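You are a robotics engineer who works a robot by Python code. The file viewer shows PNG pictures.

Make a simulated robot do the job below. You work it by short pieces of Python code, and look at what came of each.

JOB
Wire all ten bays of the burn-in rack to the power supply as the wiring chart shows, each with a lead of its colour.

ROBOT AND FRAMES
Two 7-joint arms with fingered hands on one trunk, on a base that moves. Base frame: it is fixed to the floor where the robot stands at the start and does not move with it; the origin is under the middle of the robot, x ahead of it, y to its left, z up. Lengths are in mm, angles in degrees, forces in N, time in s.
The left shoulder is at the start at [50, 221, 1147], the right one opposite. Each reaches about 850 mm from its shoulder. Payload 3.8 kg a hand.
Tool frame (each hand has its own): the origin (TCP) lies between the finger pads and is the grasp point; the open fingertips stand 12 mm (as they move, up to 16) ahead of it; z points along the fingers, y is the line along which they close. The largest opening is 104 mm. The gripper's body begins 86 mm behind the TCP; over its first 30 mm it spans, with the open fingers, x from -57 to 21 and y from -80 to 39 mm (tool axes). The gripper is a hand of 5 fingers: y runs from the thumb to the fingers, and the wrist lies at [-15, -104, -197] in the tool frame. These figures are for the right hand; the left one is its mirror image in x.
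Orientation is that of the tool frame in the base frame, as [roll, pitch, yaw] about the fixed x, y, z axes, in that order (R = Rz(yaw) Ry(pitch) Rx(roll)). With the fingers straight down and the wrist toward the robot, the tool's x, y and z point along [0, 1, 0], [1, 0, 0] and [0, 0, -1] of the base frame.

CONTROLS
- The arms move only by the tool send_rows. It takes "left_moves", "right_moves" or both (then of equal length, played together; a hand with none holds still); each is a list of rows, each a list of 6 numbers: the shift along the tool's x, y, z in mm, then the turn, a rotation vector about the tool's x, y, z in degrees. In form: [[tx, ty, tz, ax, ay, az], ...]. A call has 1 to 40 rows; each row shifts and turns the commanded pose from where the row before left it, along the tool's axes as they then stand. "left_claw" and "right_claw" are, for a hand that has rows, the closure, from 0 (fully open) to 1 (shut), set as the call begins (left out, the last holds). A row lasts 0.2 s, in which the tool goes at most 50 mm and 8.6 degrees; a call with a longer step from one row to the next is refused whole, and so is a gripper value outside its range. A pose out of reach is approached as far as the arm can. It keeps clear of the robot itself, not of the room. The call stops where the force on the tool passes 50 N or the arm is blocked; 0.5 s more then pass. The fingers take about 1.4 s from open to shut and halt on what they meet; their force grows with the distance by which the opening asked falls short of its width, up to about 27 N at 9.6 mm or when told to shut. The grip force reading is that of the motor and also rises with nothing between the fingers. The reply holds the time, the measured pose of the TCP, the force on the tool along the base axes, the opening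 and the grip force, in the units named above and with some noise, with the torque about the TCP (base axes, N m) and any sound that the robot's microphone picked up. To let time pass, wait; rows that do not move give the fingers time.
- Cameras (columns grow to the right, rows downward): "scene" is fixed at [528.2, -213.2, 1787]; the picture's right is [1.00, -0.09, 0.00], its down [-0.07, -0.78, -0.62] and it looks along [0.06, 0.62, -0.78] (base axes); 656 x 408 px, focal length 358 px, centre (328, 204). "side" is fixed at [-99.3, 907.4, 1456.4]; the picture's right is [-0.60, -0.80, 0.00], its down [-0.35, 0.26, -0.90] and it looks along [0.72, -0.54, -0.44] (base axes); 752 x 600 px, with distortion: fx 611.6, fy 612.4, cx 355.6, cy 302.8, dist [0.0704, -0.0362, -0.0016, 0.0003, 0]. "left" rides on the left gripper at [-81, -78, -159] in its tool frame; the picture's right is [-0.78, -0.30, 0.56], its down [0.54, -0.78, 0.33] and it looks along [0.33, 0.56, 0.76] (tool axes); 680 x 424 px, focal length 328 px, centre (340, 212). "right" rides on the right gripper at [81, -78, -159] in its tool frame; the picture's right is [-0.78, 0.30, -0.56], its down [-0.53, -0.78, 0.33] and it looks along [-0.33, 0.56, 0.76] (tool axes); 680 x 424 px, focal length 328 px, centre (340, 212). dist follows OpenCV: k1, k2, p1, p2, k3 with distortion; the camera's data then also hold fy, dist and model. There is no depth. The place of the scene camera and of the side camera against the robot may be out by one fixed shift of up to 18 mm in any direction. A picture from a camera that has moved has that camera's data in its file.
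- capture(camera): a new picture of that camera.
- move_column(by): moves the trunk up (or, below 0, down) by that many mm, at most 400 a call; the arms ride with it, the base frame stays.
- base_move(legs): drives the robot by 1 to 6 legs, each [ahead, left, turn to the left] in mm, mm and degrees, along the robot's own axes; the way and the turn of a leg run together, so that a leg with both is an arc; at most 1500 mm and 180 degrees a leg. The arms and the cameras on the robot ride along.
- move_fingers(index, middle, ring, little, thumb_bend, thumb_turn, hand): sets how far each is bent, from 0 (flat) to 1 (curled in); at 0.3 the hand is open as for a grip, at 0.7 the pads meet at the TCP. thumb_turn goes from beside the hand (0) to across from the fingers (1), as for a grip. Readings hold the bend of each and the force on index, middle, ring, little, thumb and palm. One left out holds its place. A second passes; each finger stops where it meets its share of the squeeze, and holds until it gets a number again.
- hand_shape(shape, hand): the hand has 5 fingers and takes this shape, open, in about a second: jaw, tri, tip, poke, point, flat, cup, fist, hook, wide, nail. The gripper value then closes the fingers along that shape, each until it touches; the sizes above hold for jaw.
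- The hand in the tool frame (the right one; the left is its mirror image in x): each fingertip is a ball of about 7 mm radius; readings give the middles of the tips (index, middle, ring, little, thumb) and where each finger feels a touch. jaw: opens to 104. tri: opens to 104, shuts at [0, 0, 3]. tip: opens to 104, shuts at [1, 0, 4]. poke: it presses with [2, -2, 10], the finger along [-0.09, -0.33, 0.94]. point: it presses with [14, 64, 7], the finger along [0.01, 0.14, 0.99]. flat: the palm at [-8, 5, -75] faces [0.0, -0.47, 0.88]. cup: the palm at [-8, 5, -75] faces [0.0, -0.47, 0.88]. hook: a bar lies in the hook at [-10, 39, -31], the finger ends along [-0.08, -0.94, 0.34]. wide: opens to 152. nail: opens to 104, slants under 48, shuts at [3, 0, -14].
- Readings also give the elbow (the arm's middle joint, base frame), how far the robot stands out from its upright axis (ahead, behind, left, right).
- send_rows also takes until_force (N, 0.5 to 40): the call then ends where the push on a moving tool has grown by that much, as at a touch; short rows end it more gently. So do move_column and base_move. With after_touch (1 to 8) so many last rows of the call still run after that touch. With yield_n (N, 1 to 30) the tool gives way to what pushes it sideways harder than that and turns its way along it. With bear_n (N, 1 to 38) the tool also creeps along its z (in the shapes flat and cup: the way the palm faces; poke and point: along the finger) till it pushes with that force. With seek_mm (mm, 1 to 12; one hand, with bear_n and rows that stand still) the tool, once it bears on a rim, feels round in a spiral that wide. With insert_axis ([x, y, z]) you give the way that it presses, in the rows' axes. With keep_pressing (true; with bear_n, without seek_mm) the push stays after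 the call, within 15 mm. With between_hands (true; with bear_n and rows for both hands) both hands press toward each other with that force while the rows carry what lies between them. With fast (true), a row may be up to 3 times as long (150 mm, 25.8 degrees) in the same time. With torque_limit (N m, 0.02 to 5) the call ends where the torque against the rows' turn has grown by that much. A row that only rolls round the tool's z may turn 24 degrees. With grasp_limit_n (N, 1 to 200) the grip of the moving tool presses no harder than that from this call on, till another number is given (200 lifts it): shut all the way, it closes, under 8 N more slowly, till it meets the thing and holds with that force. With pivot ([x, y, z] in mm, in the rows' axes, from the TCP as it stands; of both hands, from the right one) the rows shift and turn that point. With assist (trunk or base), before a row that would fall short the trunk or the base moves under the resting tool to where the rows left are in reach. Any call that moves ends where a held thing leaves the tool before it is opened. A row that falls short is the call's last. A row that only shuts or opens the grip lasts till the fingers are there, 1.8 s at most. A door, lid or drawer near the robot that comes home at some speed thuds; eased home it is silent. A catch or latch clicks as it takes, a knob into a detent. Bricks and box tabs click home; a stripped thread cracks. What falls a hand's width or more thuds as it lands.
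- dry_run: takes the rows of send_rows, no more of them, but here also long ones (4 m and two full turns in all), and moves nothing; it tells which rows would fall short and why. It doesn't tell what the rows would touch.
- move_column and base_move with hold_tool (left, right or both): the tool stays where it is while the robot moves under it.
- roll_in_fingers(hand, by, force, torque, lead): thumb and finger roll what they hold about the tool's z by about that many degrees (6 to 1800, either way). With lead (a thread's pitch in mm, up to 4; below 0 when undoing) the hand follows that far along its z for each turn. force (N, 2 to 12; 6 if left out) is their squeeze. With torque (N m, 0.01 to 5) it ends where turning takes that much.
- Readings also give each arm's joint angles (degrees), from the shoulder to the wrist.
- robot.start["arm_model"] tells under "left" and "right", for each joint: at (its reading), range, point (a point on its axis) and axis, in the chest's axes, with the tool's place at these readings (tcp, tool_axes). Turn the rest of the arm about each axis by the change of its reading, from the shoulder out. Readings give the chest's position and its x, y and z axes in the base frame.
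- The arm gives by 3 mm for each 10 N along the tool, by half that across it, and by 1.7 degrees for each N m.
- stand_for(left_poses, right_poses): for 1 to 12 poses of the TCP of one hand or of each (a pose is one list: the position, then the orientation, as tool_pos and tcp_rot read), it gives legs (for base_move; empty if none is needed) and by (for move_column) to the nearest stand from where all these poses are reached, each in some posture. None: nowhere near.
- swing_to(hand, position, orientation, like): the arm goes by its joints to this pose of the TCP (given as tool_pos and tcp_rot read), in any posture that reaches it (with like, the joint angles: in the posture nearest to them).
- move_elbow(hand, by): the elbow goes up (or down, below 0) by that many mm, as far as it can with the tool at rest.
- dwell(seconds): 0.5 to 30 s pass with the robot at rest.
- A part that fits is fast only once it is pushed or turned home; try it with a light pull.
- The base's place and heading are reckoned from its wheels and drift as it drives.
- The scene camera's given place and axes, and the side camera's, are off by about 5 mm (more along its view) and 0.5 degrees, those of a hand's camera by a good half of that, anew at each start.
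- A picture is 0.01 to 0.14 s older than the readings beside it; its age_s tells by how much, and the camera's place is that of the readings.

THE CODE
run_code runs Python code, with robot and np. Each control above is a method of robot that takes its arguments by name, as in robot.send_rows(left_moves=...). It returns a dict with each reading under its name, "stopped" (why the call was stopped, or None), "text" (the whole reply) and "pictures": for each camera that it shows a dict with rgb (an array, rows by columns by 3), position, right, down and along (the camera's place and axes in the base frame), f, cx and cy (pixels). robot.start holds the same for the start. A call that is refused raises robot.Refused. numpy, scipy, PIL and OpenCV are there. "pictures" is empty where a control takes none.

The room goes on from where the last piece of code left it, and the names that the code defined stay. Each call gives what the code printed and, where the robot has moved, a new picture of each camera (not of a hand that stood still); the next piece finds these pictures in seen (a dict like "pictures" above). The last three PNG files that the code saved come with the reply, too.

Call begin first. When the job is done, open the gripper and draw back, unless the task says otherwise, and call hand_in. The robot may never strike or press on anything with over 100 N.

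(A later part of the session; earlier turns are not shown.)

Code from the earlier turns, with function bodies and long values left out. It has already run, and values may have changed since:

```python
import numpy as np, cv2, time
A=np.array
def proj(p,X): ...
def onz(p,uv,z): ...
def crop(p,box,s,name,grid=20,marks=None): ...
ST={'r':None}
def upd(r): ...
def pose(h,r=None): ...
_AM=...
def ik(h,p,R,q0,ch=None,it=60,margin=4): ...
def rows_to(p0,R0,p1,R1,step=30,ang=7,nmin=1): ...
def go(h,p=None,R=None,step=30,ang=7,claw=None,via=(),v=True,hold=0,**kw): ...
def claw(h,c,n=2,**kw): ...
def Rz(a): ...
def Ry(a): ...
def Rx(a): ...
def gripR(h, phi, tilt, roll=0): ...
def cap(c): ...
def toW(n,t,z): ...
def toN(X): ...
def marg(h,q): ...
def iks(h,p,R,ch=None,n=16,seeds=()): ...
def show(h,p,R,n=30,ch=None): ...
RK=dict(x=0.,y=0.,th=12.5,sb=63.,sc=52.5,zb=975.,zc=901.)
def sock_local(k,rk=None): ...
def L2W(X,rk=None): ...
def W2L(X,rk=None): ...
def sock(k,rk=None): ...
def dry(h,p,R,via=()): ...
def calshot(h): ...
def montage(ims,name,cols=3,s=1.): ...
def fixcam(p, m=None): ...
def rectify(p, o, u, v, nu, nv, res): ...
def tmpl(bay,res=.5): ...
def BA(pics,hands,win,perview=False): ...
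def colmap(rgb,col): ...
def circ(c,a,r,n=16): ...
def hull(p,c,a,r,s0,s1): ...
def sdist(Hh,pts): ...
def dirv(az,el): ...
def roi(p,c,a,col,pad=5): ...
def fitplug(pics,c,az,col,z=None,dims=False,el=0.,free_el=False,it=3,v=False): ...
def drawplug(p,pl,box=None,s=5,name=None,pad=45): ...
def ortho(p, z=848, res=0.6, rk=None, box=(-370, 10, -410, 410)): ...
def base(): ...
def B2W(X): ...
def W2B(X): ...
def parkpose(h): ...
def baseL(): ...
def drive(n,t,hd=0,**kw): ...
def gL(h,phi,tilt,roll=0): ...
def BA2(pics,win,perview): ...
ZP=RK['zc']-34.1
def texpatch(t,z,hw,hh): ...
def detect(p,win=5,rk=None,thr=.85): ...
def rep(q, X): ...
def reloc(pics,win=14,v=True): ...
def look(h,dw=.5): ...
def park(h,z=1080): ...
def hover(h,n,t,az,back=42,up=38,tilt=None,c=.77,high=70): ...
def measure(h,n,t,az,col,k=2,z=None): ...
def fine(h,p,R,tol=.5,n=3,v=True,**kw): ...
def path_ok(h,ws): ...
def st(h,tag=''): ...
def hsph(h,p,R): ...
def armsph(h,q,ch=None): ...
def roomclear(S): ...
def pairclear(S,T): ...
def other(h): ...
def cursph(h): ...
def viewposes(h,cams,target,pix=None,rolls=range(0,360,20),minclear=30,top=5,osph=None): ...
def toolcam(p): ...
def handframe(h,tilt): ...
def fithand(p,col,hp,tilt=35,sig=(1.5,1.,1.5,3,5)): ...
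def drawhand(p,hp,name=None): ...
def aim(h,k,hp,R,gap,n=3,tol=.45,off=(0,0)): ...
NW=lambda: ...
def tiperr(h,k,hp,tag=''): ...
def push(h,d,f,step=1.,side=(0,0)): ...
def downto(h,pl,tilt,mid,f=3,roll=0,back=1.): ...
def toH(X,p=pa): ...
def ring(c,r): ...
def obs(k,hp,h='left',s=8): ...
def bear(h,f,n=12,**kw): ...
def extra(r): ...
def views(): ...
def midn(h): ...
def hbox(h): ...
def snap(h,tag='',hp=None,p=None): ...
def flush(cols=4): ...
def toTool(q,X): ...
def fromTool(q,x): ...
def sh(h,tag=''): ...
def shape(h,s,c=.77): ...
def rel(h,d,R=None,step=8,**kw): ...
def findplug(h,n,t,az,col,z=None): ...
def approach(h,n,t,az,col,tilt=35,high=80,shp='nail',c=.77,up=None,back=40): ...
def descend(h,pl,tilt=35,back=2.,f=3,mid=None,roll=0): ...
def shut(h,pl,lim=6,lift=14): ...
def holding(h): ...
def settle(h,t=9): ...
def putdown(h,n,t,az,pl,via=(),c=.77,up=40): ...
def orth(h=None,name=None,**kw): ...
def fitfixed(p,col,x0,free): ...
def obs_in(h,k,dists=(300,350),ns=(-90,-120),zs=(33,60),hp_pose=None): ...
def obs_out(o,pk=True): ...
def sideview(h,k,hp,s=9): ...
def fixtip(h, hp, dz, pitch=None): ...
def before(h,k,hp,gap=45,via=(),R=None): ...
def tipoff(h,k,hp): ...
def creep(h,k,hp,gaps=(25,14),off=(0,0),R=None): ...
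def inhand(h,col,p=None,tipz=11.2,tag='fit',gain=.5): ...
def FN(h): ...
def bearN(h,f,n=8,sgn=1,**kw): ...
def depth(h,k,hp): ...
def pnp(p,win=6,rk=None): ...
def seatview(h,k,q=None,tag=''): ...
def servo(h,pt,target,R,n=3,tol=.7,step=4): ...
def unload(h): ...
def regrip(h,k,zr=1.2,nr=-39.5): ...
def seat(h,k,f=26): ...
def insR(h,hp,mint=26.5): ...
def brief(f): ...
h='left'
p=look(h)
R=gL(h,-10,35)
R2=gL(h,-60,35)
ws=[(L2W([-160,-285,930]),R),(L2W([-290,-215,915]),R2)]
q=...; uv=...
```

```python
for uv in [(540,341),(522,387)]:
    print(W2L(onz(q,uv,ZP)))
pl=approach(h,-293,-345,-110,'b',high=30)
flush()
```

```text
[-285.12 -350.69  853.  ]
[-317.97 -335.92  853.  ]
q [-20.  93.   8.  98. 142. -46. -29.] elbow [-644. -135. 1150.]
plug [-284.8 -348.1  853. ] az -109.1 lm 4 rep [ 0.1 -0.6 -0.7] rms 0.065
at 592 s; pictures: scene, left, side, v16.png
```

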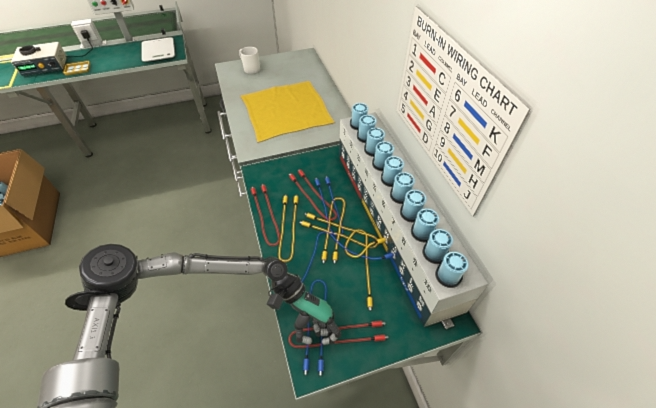

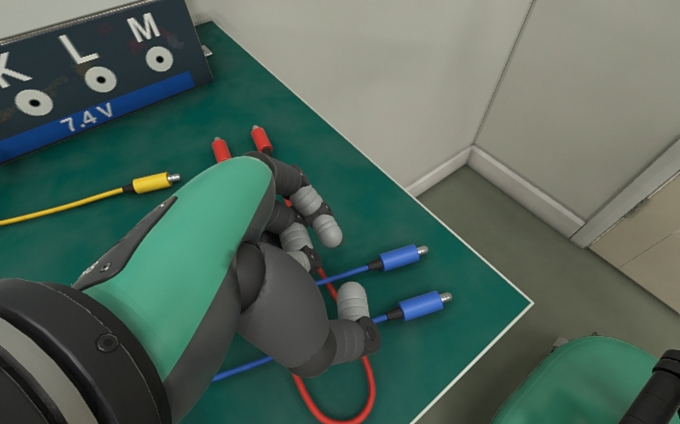

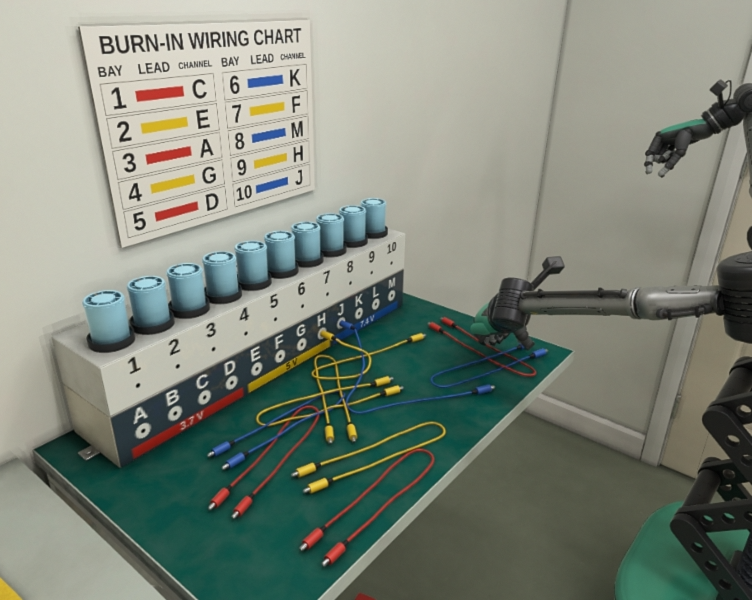

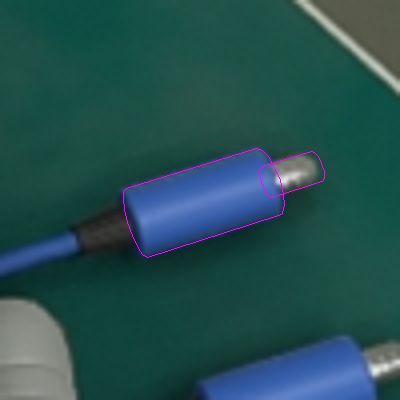

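```python
claw(h,0.80,3)
pl=descend(h,pl,f=3,back=3)
print(ST['r']['left_finger forces'])
flush()
```

```text
down [-282.1 -354.4  849.2] F [0.8 0.6 3.6] w 20.8 g 0.0 T2.6:[4.0, -35.7, -11.9] 
plug from pinch (along,left,up) [  1.4  -3.5 -10.1] lm 0 dz 7.6
[0.0, 0.1, 0.1, 0.0, 2.7, 0.0]
at 599 s; pictures: scene, left, side, v17.png
```

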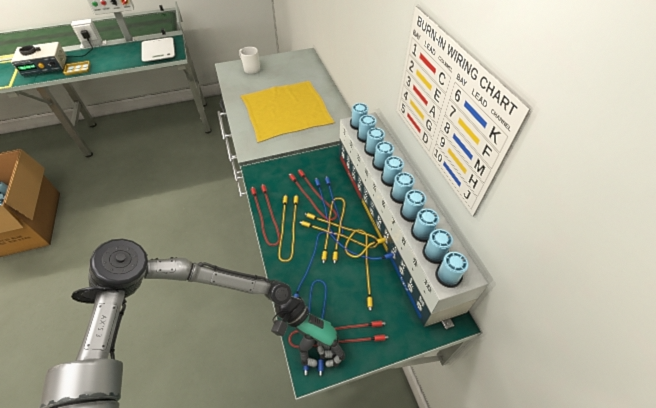

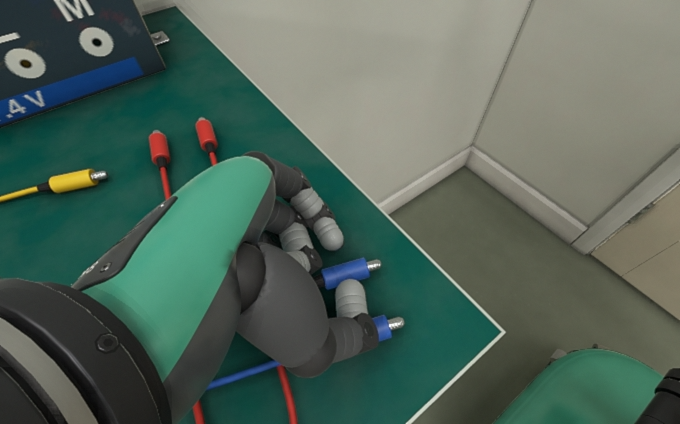

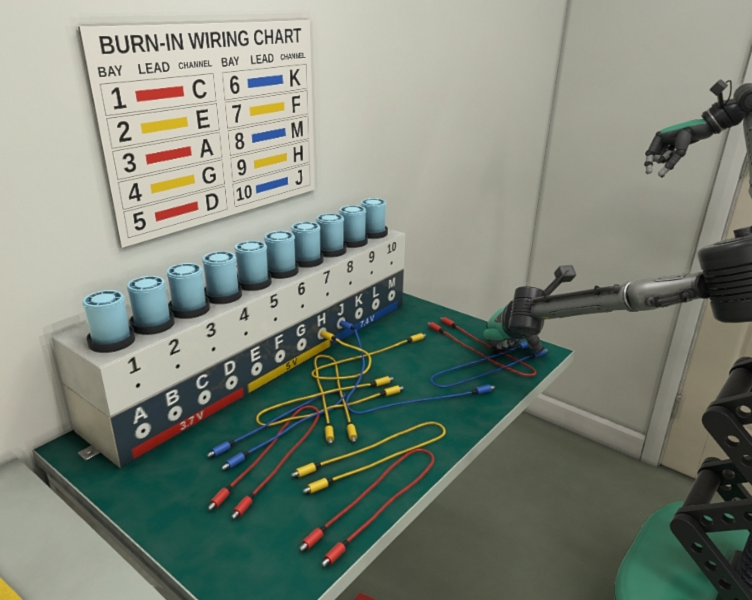

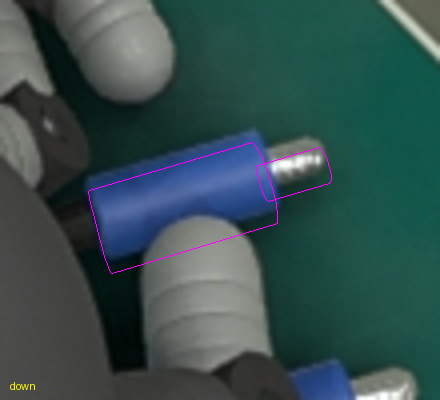

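```python
rel(h,[0,0,35],step=6)
for f in (midn,shape,sh,snap,fitplug): brief(f)
```

```text
## midn (h)
A -2.8 SG h [] * -1.0 -14.2 B3 (1) return_val
## shape (h, s, c=0.77)
ST 'r' [] h '_shape' + [] s bool(!=) ?TRUE SHP .get h (1) s bool(!=) ?FALSE upd robot .hand_shape s, h ('shape', 'hand') (2) (1) ; s SHP h ->; claw h, c (2) ; return_con
## sh (h, tag='')
ST 'r' [] ->r; r .get h '_touch' + None B1 5 * (2) ->t; print tag W2L r h '_tool_pos' + [] (1) .round 1 (1) 'F' A r h '_ft_force' + [] (1) Rz RK 'th' [] (1) @ .round 1 (1) 'w' r h '_width' + [] 'g' r h '_grip_force' + [] ' ' .join h r t B3 <code object <genexpr> at 0x7f30f34025b0 make_funct set_functi range 5 (1) get_iter (0) (1) r 'stopped' [] copy to_bool ?TRUE ; '' None 70 binary_sli (10) ; return_con
## snap (h, tag='', hp=None, p=None)
p copy to_bool ?TRUE ; look h 0 (2) ->p; hp to_bool ?FALSE drawplug toolcam p (1) hp hbox h (1) 4 ('box', 's') (4) jump_forwa crop p hbox h (1) 4 None 0 ('grid',) (5) ->im; ImageDraw .Draw im (1) .text (10, 380) tag (255, 255, 0) ('fill',) (3) ; IMS .append im (1) ; p return_val
## fitplug (pics, c, az, col, z=None, dims=False, el=0.0, free_el=False, it=3, v=False)
A c float (2) .copy (0) ->c; z ?NONE z, c 2 ->; np .r_ c, az el PR PL B5 [] ->x; B0 (0, 1, 3) list_exten z ?NOT_NONE 2 B1 jump_forwa B0 + free_el to_bool ?FALSE 4 B1 jump_forwa B0 + dims to_bool ?FALSE 5 6 B2 jump_forwa B0 + ->fr; range it (1) get_iter for_iter ->k; B0 ->D; pics get_iter for_iter ->p; roi p x None 3 binary_sli dirv x 3 [] x 4 [] (2) col, k 0 bool(==) ?FALSE 6 jump_forwa 3 (5) ->o; o ?NOT_NONE jump_backw p .get 'cam' (1) HMASK contains_o ?FALSE HMASK p 'cam' [] [] o 0 [] None None B2 1 B2 [] o 0 [] None None B2 0 B2 [] B2 [] .any (0) to_bool ?FALSE jump_backw sdist hull p x None 3 binary_sli dirv x 3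 [] x 4 [] (2) PR PL unary_nega 2 / PL 2 / (6) o 0 [] (2) -1 < ->ins; ins .any (0) to_bool ?FALSE max 0.5 np .percentile o 1 [] ins [] 60 (2) 0.85 * (2) jump_forwa 1 ->ref; D .append p, o 0 [] np .clip o 1 [] ref / 0 1 (3) B3 (1) ; jump_backw end_for ; D to_bool ?TRUE ; return_con B0 (1.5, 0.7, 0.5, 0.5, 0.5) list_exten k [] ->bl; D bl fr x B4 <code object f at 0x55f0ba317630, file " make_funct set_functi ->f; least_squares f x fr [] None 1 25 ('diff_step', 'x_scale', 'max_nfev') (5) ->s; s .x x fr ->; jump_backw end_for ; dict x None 3 binary_sli x 3 [] x 4 [] x 5 [] x 6 [] len D (1) float np .sqrt s .fun 2 ** .mean (0) (1) (1) col ('c', 'az', 'el', 'r', 'L', 'n', 'rms',  (8) return_val
at 600 s; pictures: scene, left, side
```

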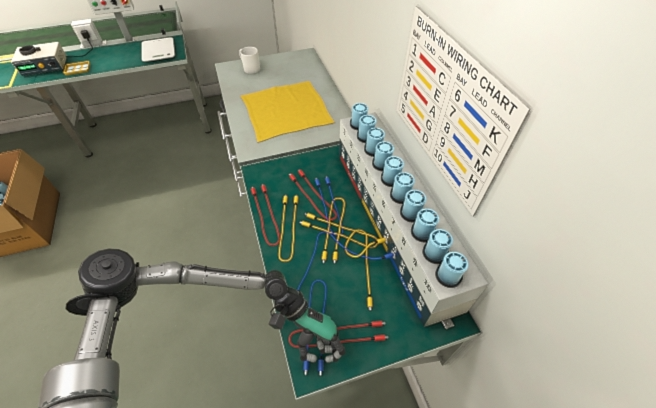

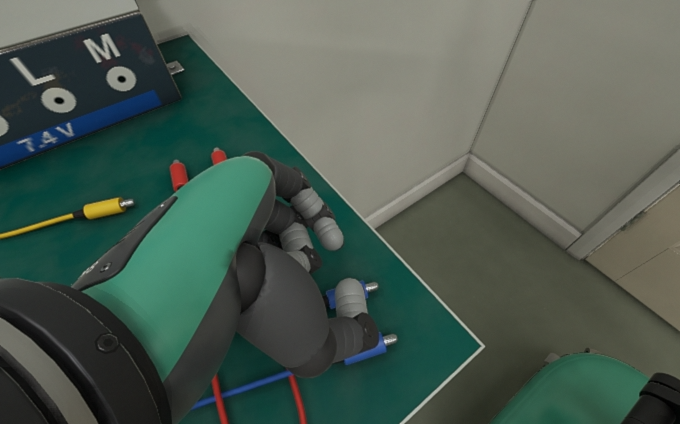

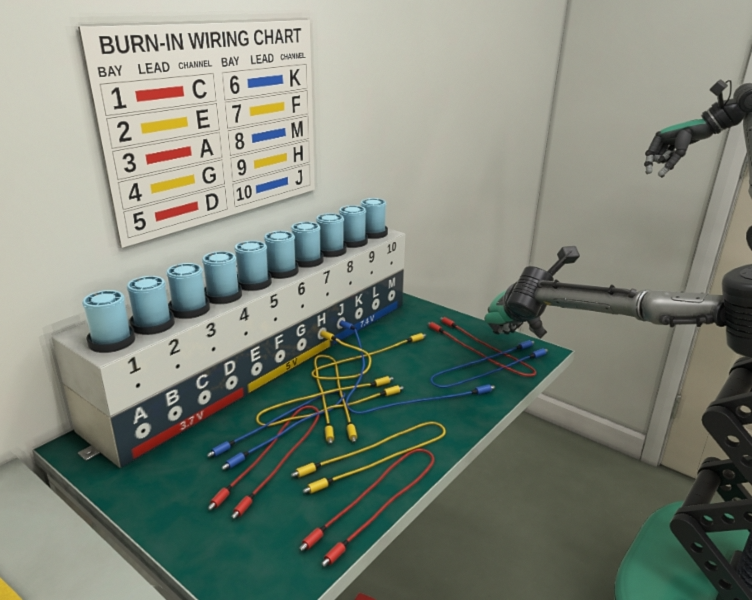

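```python
def tipmid(h):
    t=A(ST['r'][h+'_fingertips']);return (t[0]+t[4])/2
def shove(h,pl,d,daz=0,tilt=30,c=0.785,lift=2.5):
    shape(h,'tip',c)
    m=tipmid(h); print('tip w',ST['r'][h+'_width'],m)
    descend(h,pl,tilt=tilt,back=1,f=2.5,mid=m)
    ff=ST['r'][h+'_finger forces']
    upd(robot.send_rows(**{h+'_moves':[[0]*6]*8,h+'_claw':1},grasp_limit_n=4,bear_n=2.5,insert_axis=pl['dn']))
    sh(h,'shut'); snap(h,'shut')
    rel(h,[0,0,lift],step=2,hold=1)
    p0,R0=pose(h); R1=Rz(daz)@R0
    go(h,p0+R0@m-R1@m+Rz(RK['th'])@A([d[0],d[1],0.]),R1,step=4,ang=3,v=False,hold=1)
    sh(h,'moved'); snap(h,'moved')
    rel(h,[0,0,-lift+0.8],step=2,hold=1)
    claw(h,c,4)
    rel(h,[0,0,12],step=3); rel(h,[0,0,28],step=8)
    return pl['L'][0]+d[0],pl['L'][1]+d[1],pl['azL']+daz
rel(h,[0,0,10])
nx=shove(h,pl,(32,-3),daz=10)
pl=approach(h,*nx,'b',high=0)
flush()
```

```text
tip w 21.5 [ 0.05 -0.65  3.3 ]
down [-283.4 -346.8  858.2] F [0.5 0.3 3.9] w 20.2 g 0.1 T3.8:[6.2, -20.7, 11.8] 
plug from pinch (along,left,up) [ 0.7 -1.5 -1.8] lm 0 dz -0.7
shut [-282.8 -347.   857.8] F [0.4 0.6 2.4] w 0.5 g 3.5 I5.3:[-0.1, 3.3, 6.5] T5.6:[0.0, -7.9, 5.8] 
moved [-252.4 -349.   859.5] F [ 0.  -0.6  0.1] w 1.1 g 2.8 I3.7:[0.1, 3.7, 6.5] T3.6:[0.2, -7.7, 6.3] 
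q [-27.  96.  13.  99. 142. -34. -20.] elbow [-630. -138. 1157.]
plug [-255.7 -351.   853. ] az -101.0 lm 6 rep [ 0.5 -0.3 -0.2] rms 0.065
at 625 s; pictures: scene, left, side, v18.png
```

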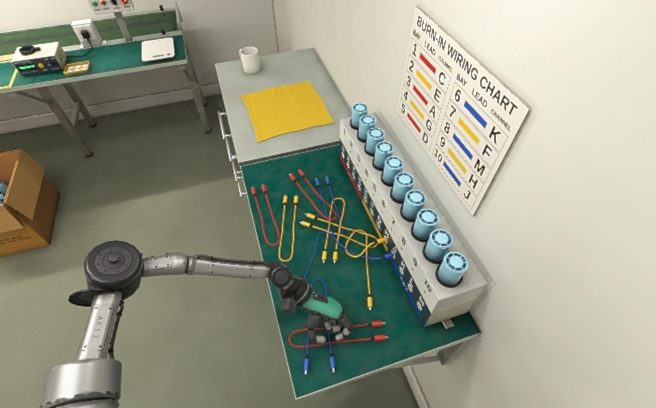

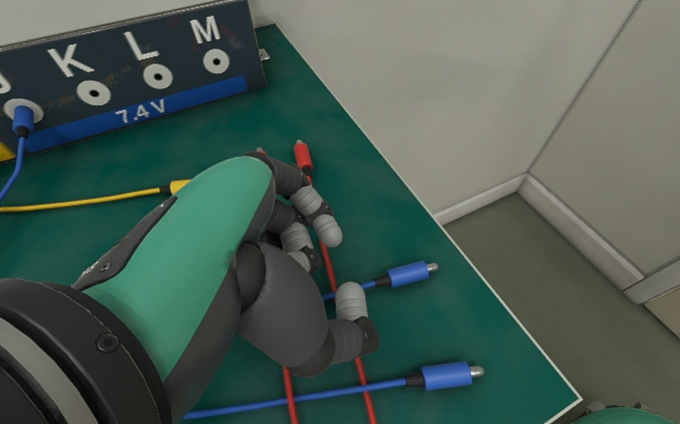

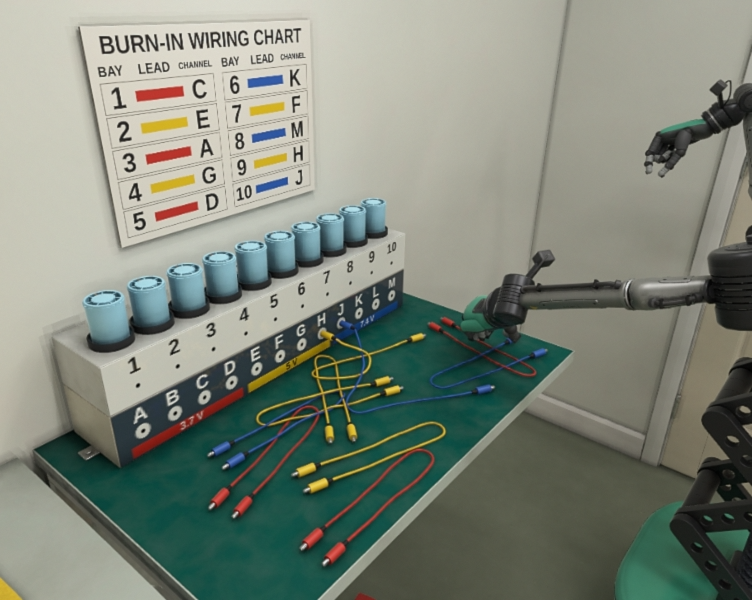

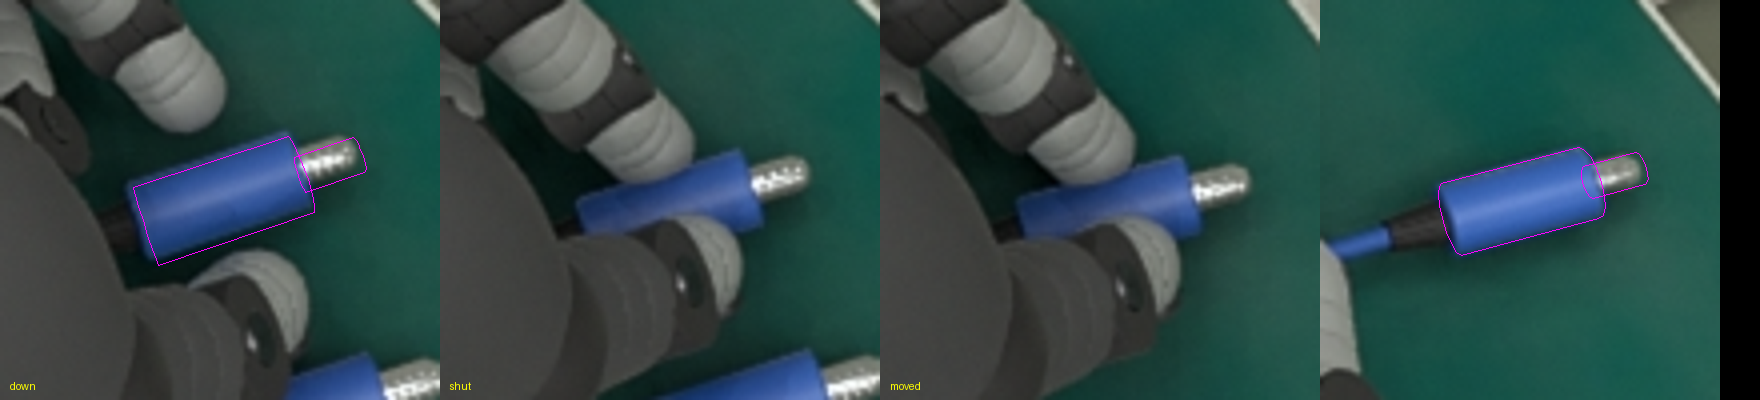

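```python
def pick(h,pl,col,f=4.5,back=3,dzmax=1.0,lift=14,t=14):
    descend(h,pl,f=f,back=back)
    c=handframe(h,35).T@(pl['ct']-midn(h))
    if c[2]<-2.5-dzmax-1.0 or abs(c[1])>5:
        print('NOT DOWN / off centre',c.round(1)); return None
    if not shut(h,pl,lift=lift):
        print('NOT HOLDING'); return None
    if not settle(h,t):
        print('LOST'); return None
    return inhand(h,col)
hp=pick(h,pl,'b')
flush()
```

```text
down [-254.3 -353.8  840.9] F [-1.2  0.1  3.4] w 24.1 g 0.2 R1.0:[35.2, 23.4, -29.5] L0.6:[49.2, 15.9, -38.8] 
plug from pinch (along,left,up) [ 3.4 -0.3 -1.4] lm 0 dz -1.2
shut [-254.2 -353.9  840.7] F [-0.1 -0.2  3.3] w 5.2 g 6.0 I6.5:[-3.6, 4.2, -12.0] T6.4:[-1.9, -7.5, -12.2] 
lift [-254.2 -354.4  854.3] F [ 0.4  0.8 -0.5] w 5.2 g 3.3 I3.3:[-2.7, 3.5, -12.0] T3.4:[-1.8, -7.1, -12.8] 
settled [-254.1 -354.3  854.4] F [ 0.7  0.2 -0.1] w 4.8 g 11.0 I9.5:[-3.3, 3.2, -9.5] T9.6:[-2.6, -7.4, -10.1] 
inhand [-2.3 -2.1  8.1 -6.3  7.4] tip [18.9 -4.4 10.9] rms 0.192
at 651 s; pictures: scene, left, side, v19.png
```

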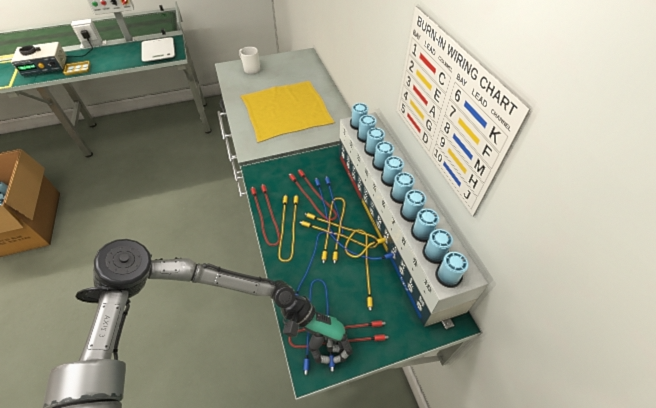

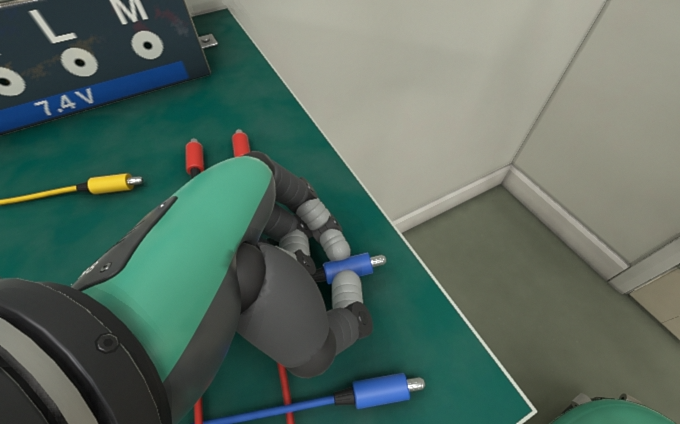

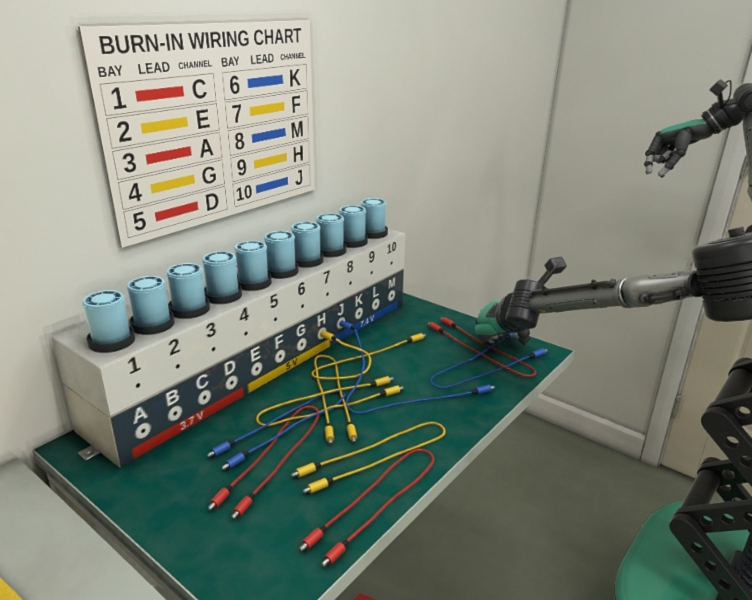

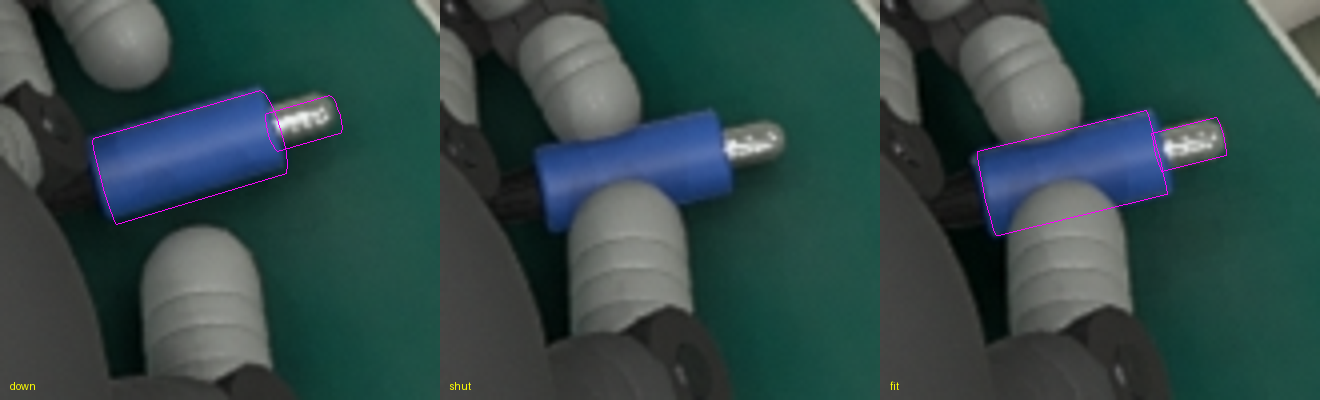

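```python
via=[(L2W([-250,-340,890]),gL(h,-95,35)),(L2W([-205,-290,905]),gL(h,-60,33)),(L2W([-135,-215,905]),gL(h,-20,30))]
ok=before(h,'K',hp,via=via)
print(ok)
if ok:
    hp=inhand(h,'b')
    e=creep(h,'K',hp,gaps=(22,12),R=insR(h,hp))
    snap(h,'gap12',hp)
flush()
```

```text
before [ -65.7 -186.9  878.5] F [ 0.2 -0.5 -1. ] w 4.8 g 10.7 I10.5:[-2.5, 2.4, -9.1] T10.0:[-2.7, -7.4, -11.6] 
q [-62. 141.  36.  69.  72. -62. 145.] elbow [-446. -257. 1201.]
True
inhand [-1.8 -2.   8.  -4.5  8.1] tip [19.4 -3.7 11.1] rms 0.177
  gap 22 tip [-23.3  -1.1   0.4] lm 9
  gap 12 tip [-13.9   0.7   0.5] lm 6
at 663 s; pictures: scene, left, side, v20.png
```

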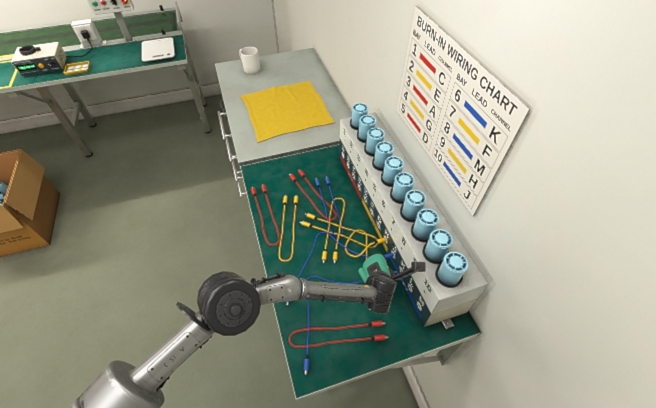

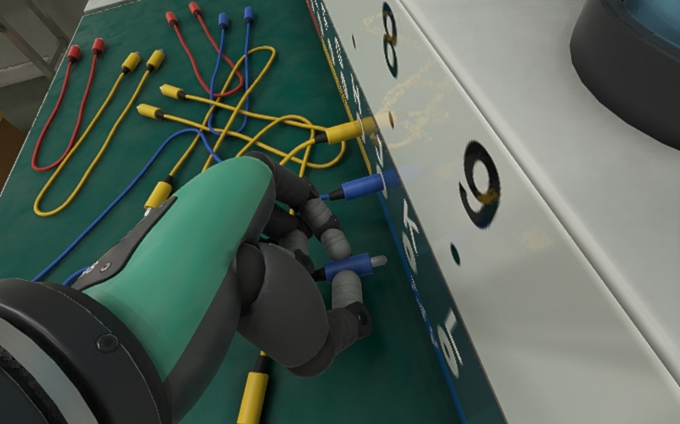

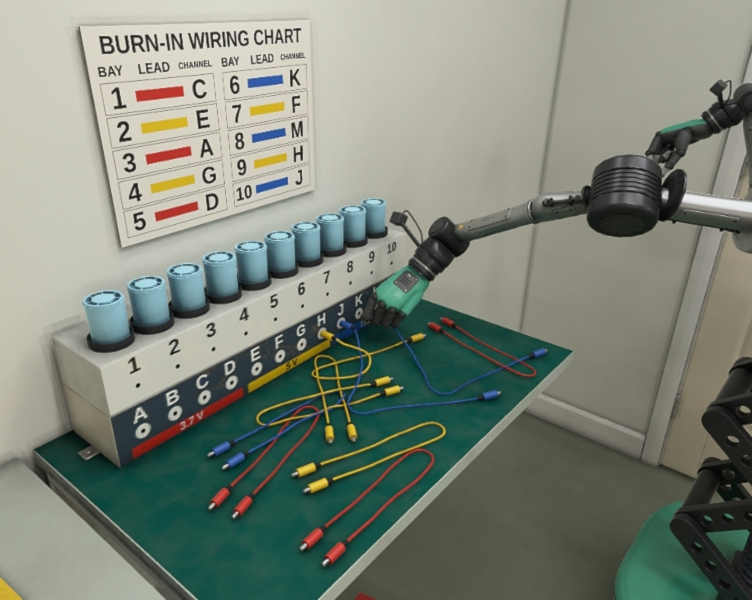

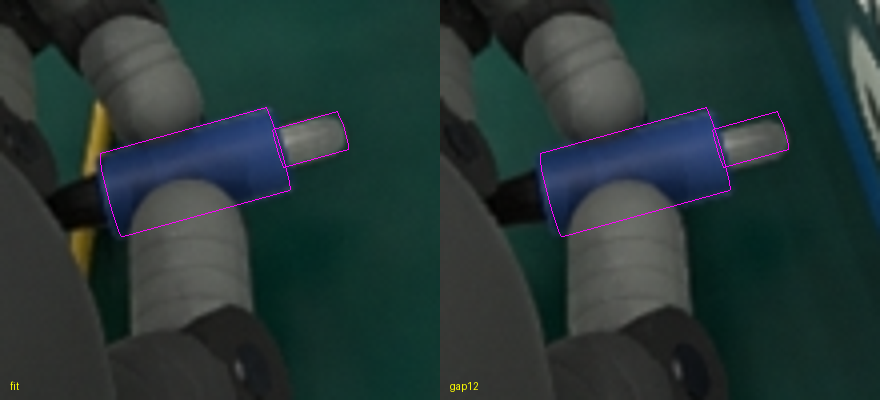

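```python
def enter(h,k,hp,gap=6,f2=12):
    e=creep(h,k,hp,gaps=(gap,))
    if np.hypot(e[1],e[2])>1.5: e=creep(h,k,hp,gaps=(gap,))
    r=rel(h,A([3.5,0,0])-e,step=1,until_force=4,hold=1); sh(h,'mouth'); d0=depth(h,k,hp); print(' depth',d0.round(1)); snap(h,'mouth',hp)
    if d0[0]<1.2 and r['stopped']:
        print('ON THE FACE'); return d0
    bearN(h,8,n=8,yield_n=1.5); sh(h,'b8'); d=depth(h,k,hp); print(' depth',d.round(1)); snap(h,'b8',hp)
    return d
d=enter(h,'K',hp)
flush()
```

```text
gap 6 tip [-14.    0.7   0.5] lm 7
mouth [ -31.2 -187.8  880.6] F [ 0.   0.2 -0.2] w 4.1 g 10.5 I10.0:[-1.8, 3.5, -9.7] T9.7:[-2.8, -8.0, -11.0] 
 depth [-11.7   0.1   3.1]
b8 [ -31.  -187.7  881.1] F [-0.2 -0.1  0.2] w 4.1 g 10.9 I9.6:[-1.4, 2.6, -9.8] T9.4:[-2.7, -7.8, -11.2] 
 depth [-11.5   0.1   3.6]
at 667 s; pictures: scene, side, v21.png
```

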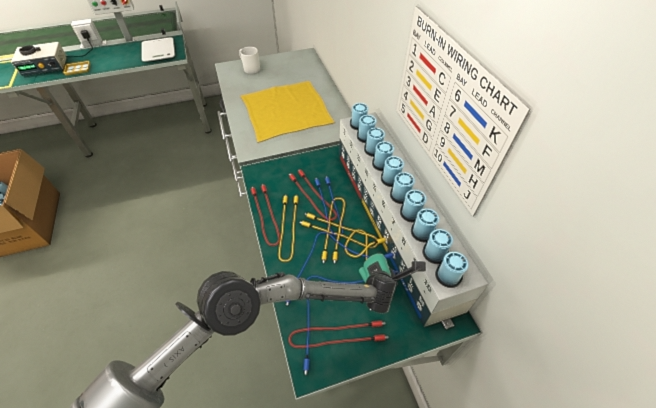

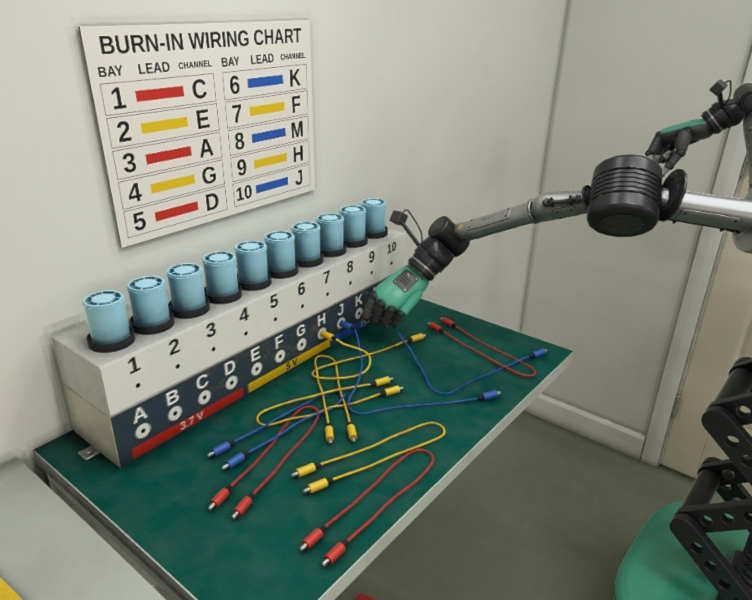

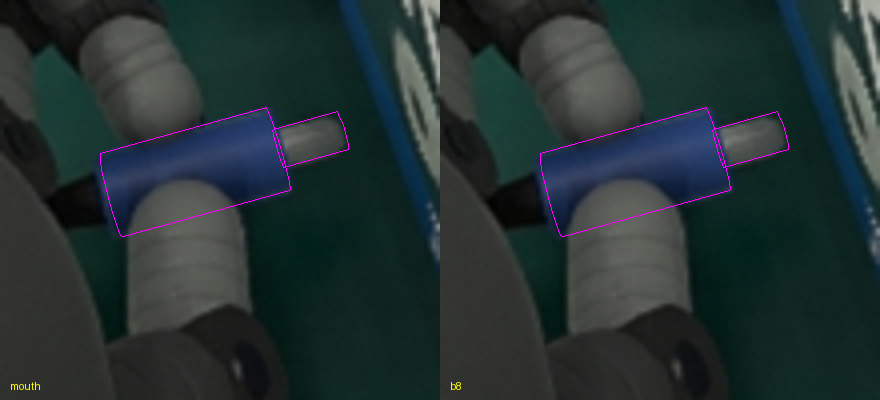

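```python
r=ST['r'];print(r['text'][:900])
print(_AM[h][5], marg(h,A(r['left_joint angles'])).round())
p,R=pose(h)
print(dry(h,p+NW()*20,R)['text'][:600])
show(h,p+NW()*20,R)
```

```text
time_s: 666.6
left_tool_pos: [738.0, 253.7, 881.1]
left_tcp_rot: [-179.7, 27.1, -161.8]
left_ft_force: [-0.2, -0.2, 0.2]
left_wrist_torque: [0.0, -0.03, 0.01]
left_width: 4.1
left_grip_force: 10.9
left_shape: nail
left_bend: [0.75, 1.0, 1.0, 1.0, 0.5, 1.0]
left_finger forces: [9.6, 0.1, 0.0, 0.0, 9.4, 0.0]
left_fingertips: [[-3.9, 7.8, -13.2], [7.3, -2.4, -58.8], [25.4, -4.0, -64.4], [36.7, -5.1, -71.5], [-1.8, -12.9, -14.9]]
left_touch: [[-1.4, 2.6, -9.8], -, -, -, [-2.7, -7.8, -11.2]]
left_joint angles: [-66.8, 146.4, 36.1, 57.0, 77.5, -57.2, 138.4]
left_elbow: [376.1, 66.2, 1188.1]
left hand out of reach, approached as far as the arm can: row 1 (row 1: joint 1, 2 at its end (1 is at the shoulder); short by 0.0 mm and 0.0 degrees)
right_tool_pos: [654.0, -513.7, 1079.8]
right_tcp_rot: [179.7, -30.0, 89.0]
right_ft_force: [-0.1, -0.2, 0.3]
right_wrist_torque: [-0.01, 0.01, 0.01]
right_w
[[ -66.  170.]
 [ -23.  147.]
 [-147.  147.]
 [   2.  144.]
 [-164.  164.]
 [-115.  115.]
 [-172.  172.]] [ -1.   1. 111.  55.  86.  58.  34.]
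left hand would fall short: row 1 (row 1: joint 1, 2 at its end (1 is at the shoulder); short by 21.0 mm and 0.0 degrees; another posture of the arm reaches the last pose; with assist the robot looks for a place from which the rows are in reach)
left fingertips at the last pose, as now bent (base frame): [[754.0, 265.0, 893.0], [727.0, 246.0, 929.0], [711.0, 239.0, 926.0], [698.0, 234.0, 926.0], [758.0, 245.0, 894.0]]
[ 85.  38. -82.  47.  38. -73. 122.] m 42 elbow [ 369.   73. 1092.]
[  97.   37. -108.   47. -124.   67.  -52.] m 39 elbow [ 376.   72. 1127.]
[ 74.  34. -52.  47.  17. -77. 114.] m 38 elbow [ 369.   59. 1052.]
[ 65.  22. -17.  47. -11. -78. 101.] m 37 elbow [ 382.   20. 1015.]
[ 65.  22. -17.  47. -12. -78. 101.] m 37 elbow [ 382.   20. 1015.]
[ 70.  31. -42.  47.  10. -78. 111.] m 37 elbow [ 371.   51. 1041.]
[ 71.  31. -43.  47.  10. -78. 111.] m 37 elbow [ 371.   51. 1041.]
[ 65.  24. -22.  47.  -7. -78. 103.] m 37 elbow [ 379.   27. 1019.]
[ 66.  26. -27.  47.  -3. -78. 105.] m 37 elbow [ 377.   34. 1024.]
[ 64.  12.   5.  47. -31. -75.  93.] m 35 elbow [ 398.  -14. 1005.]
[ 64.  12.   6.  47. -32. -74.  92.] m 35 elbow [ 399.  -16. 1005.]
[ 64.  11.   7.  47. -33. -74.  92.] m 34 elbow [ 399.  -17. 1005.]
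at 667 s; pictures: scene, side
```

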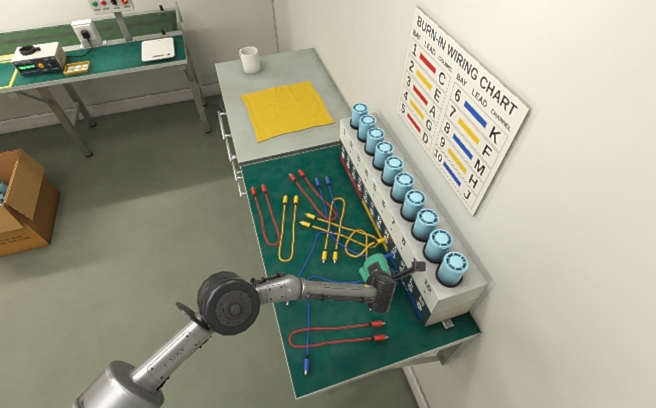

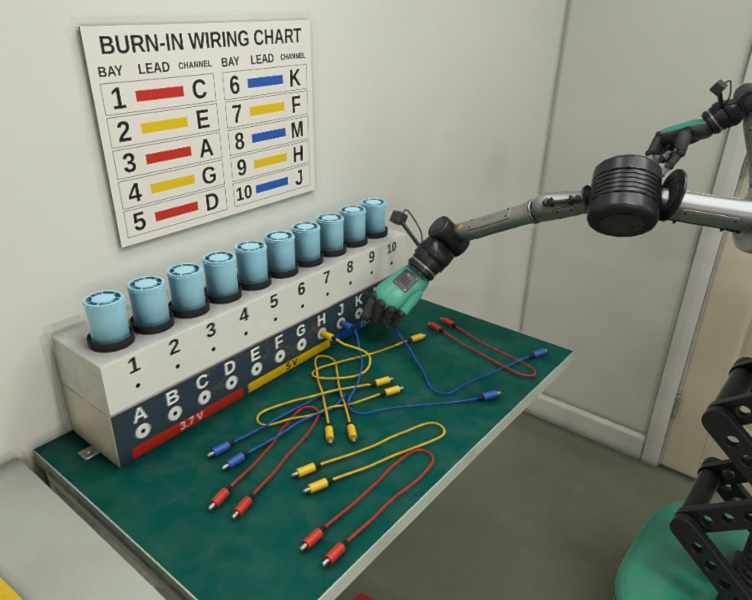

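```python
def Q(h): return A(ST['r'][h+'_joint angles']).round()
def elb(h): return W2L(ST['r'][h+'_elbow']).round()
rel(h,[-40,0,8],step=8)
ws=[(L2W([-135,-215,905]),gL(h,-20,30)),(L2W([-215,-240,905]),gL(h,-60,33))]
if path_ok(h,ws):
    go(h,*ws[-1],via=ws[:-1],step=12,ang=4)
print(Q(h),elb(h),holding(h))
```

```text
left at [573.6 157.8 903.4] err [ 1.46 -0.59 -1.6 ] 0.5 F [0.2, 0.3, -0.7] w 3.9 
[ -1. 114. -22. 110.  66.  -9.  91.] [-632. -154. 1249.] True
at 672 s; pictures: scene, left, side
```

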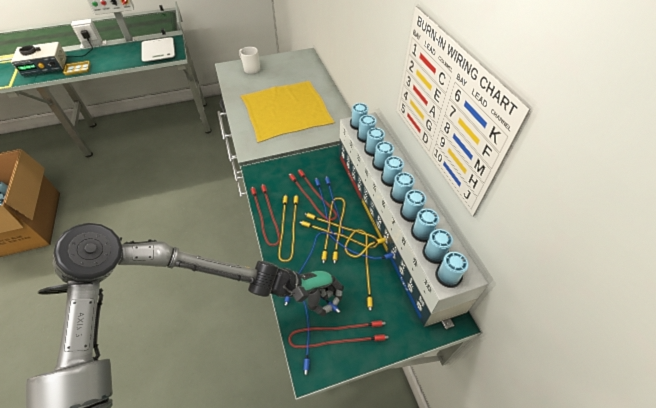

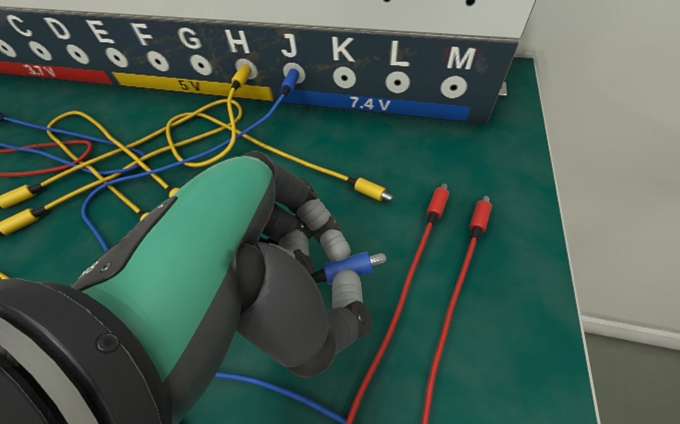

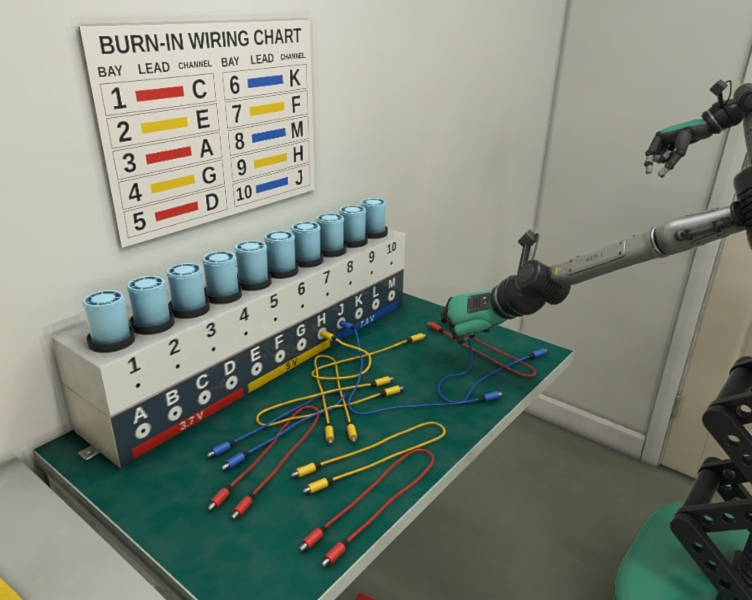

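```python
r=upd(robot.move_elbow(hand=h,by=-260)); sh(h); print(Q(h),elb(h),holding(h))
```

```text
[-214.2 -241.1  903.8] F [-0.5 -0.5 -1.7] w 3.3 g 24.0 I20.8:[-2.4, 4.0, -8.6] T20.8:[-2.9, -7.6, -10.1] 
[  96.   97. -100.  112.   72.  -32.   65.] [-678. -134. 1131.] True
at 676 s; pictures: scene, side
```

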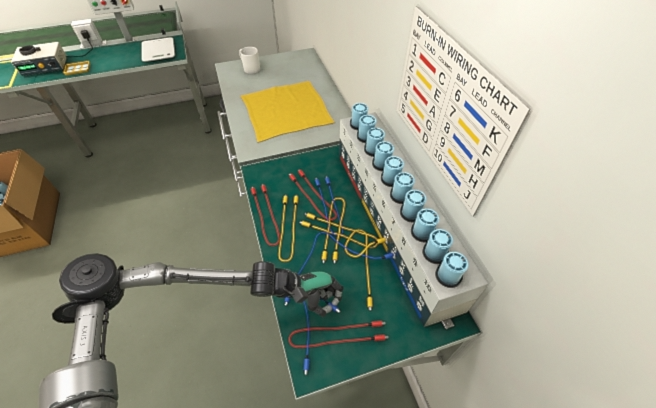

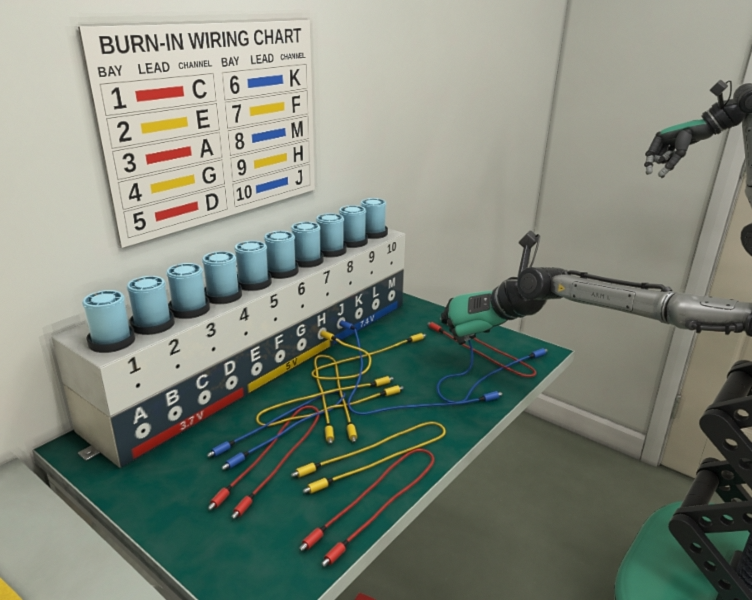

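```python
via=[(L2W([-135,-215,905]),gL(h,-20,30))]
ok=before(h,'K',hp,via=via)
print(ok)
if ok:
    hp=inhand(h,'b')
    p,R=pose(h); print(path_ok(h,[(p+NW()*62,R)]))
    e=creep(h,'K',hp,gaps=(22,12),R=insR(h,hp))
    snap(h,'gap12',hp); print(Q(h))
flush()
```

```text
before [ -64.9 -187.9  879.7] F [-0.2  0.5  0.1] w 3.5 g 10.7 I9.0:[-2.9, 3.7, -10.3] T9.3:[-1.8, -7.1, -11.2] 
q [  95.   51. -100.   70.   47.  -77.  134.] elbow [-466. -220. 1122.]
True
inhand [-1.2 -1.5  7.1  0.2 12.4] tip [19.8 -1.4 11.8] rms 0.188
True
  gap 22 tip [-22.1  -1.9  -0.2] lm 10
  gap 12 tip [-12.2   0.8  -0.3] lm 8
[ 93.  46. -98.  60.  47. -70. 127.]
at 685 s; pictures: scene, left, side, v22.png
```

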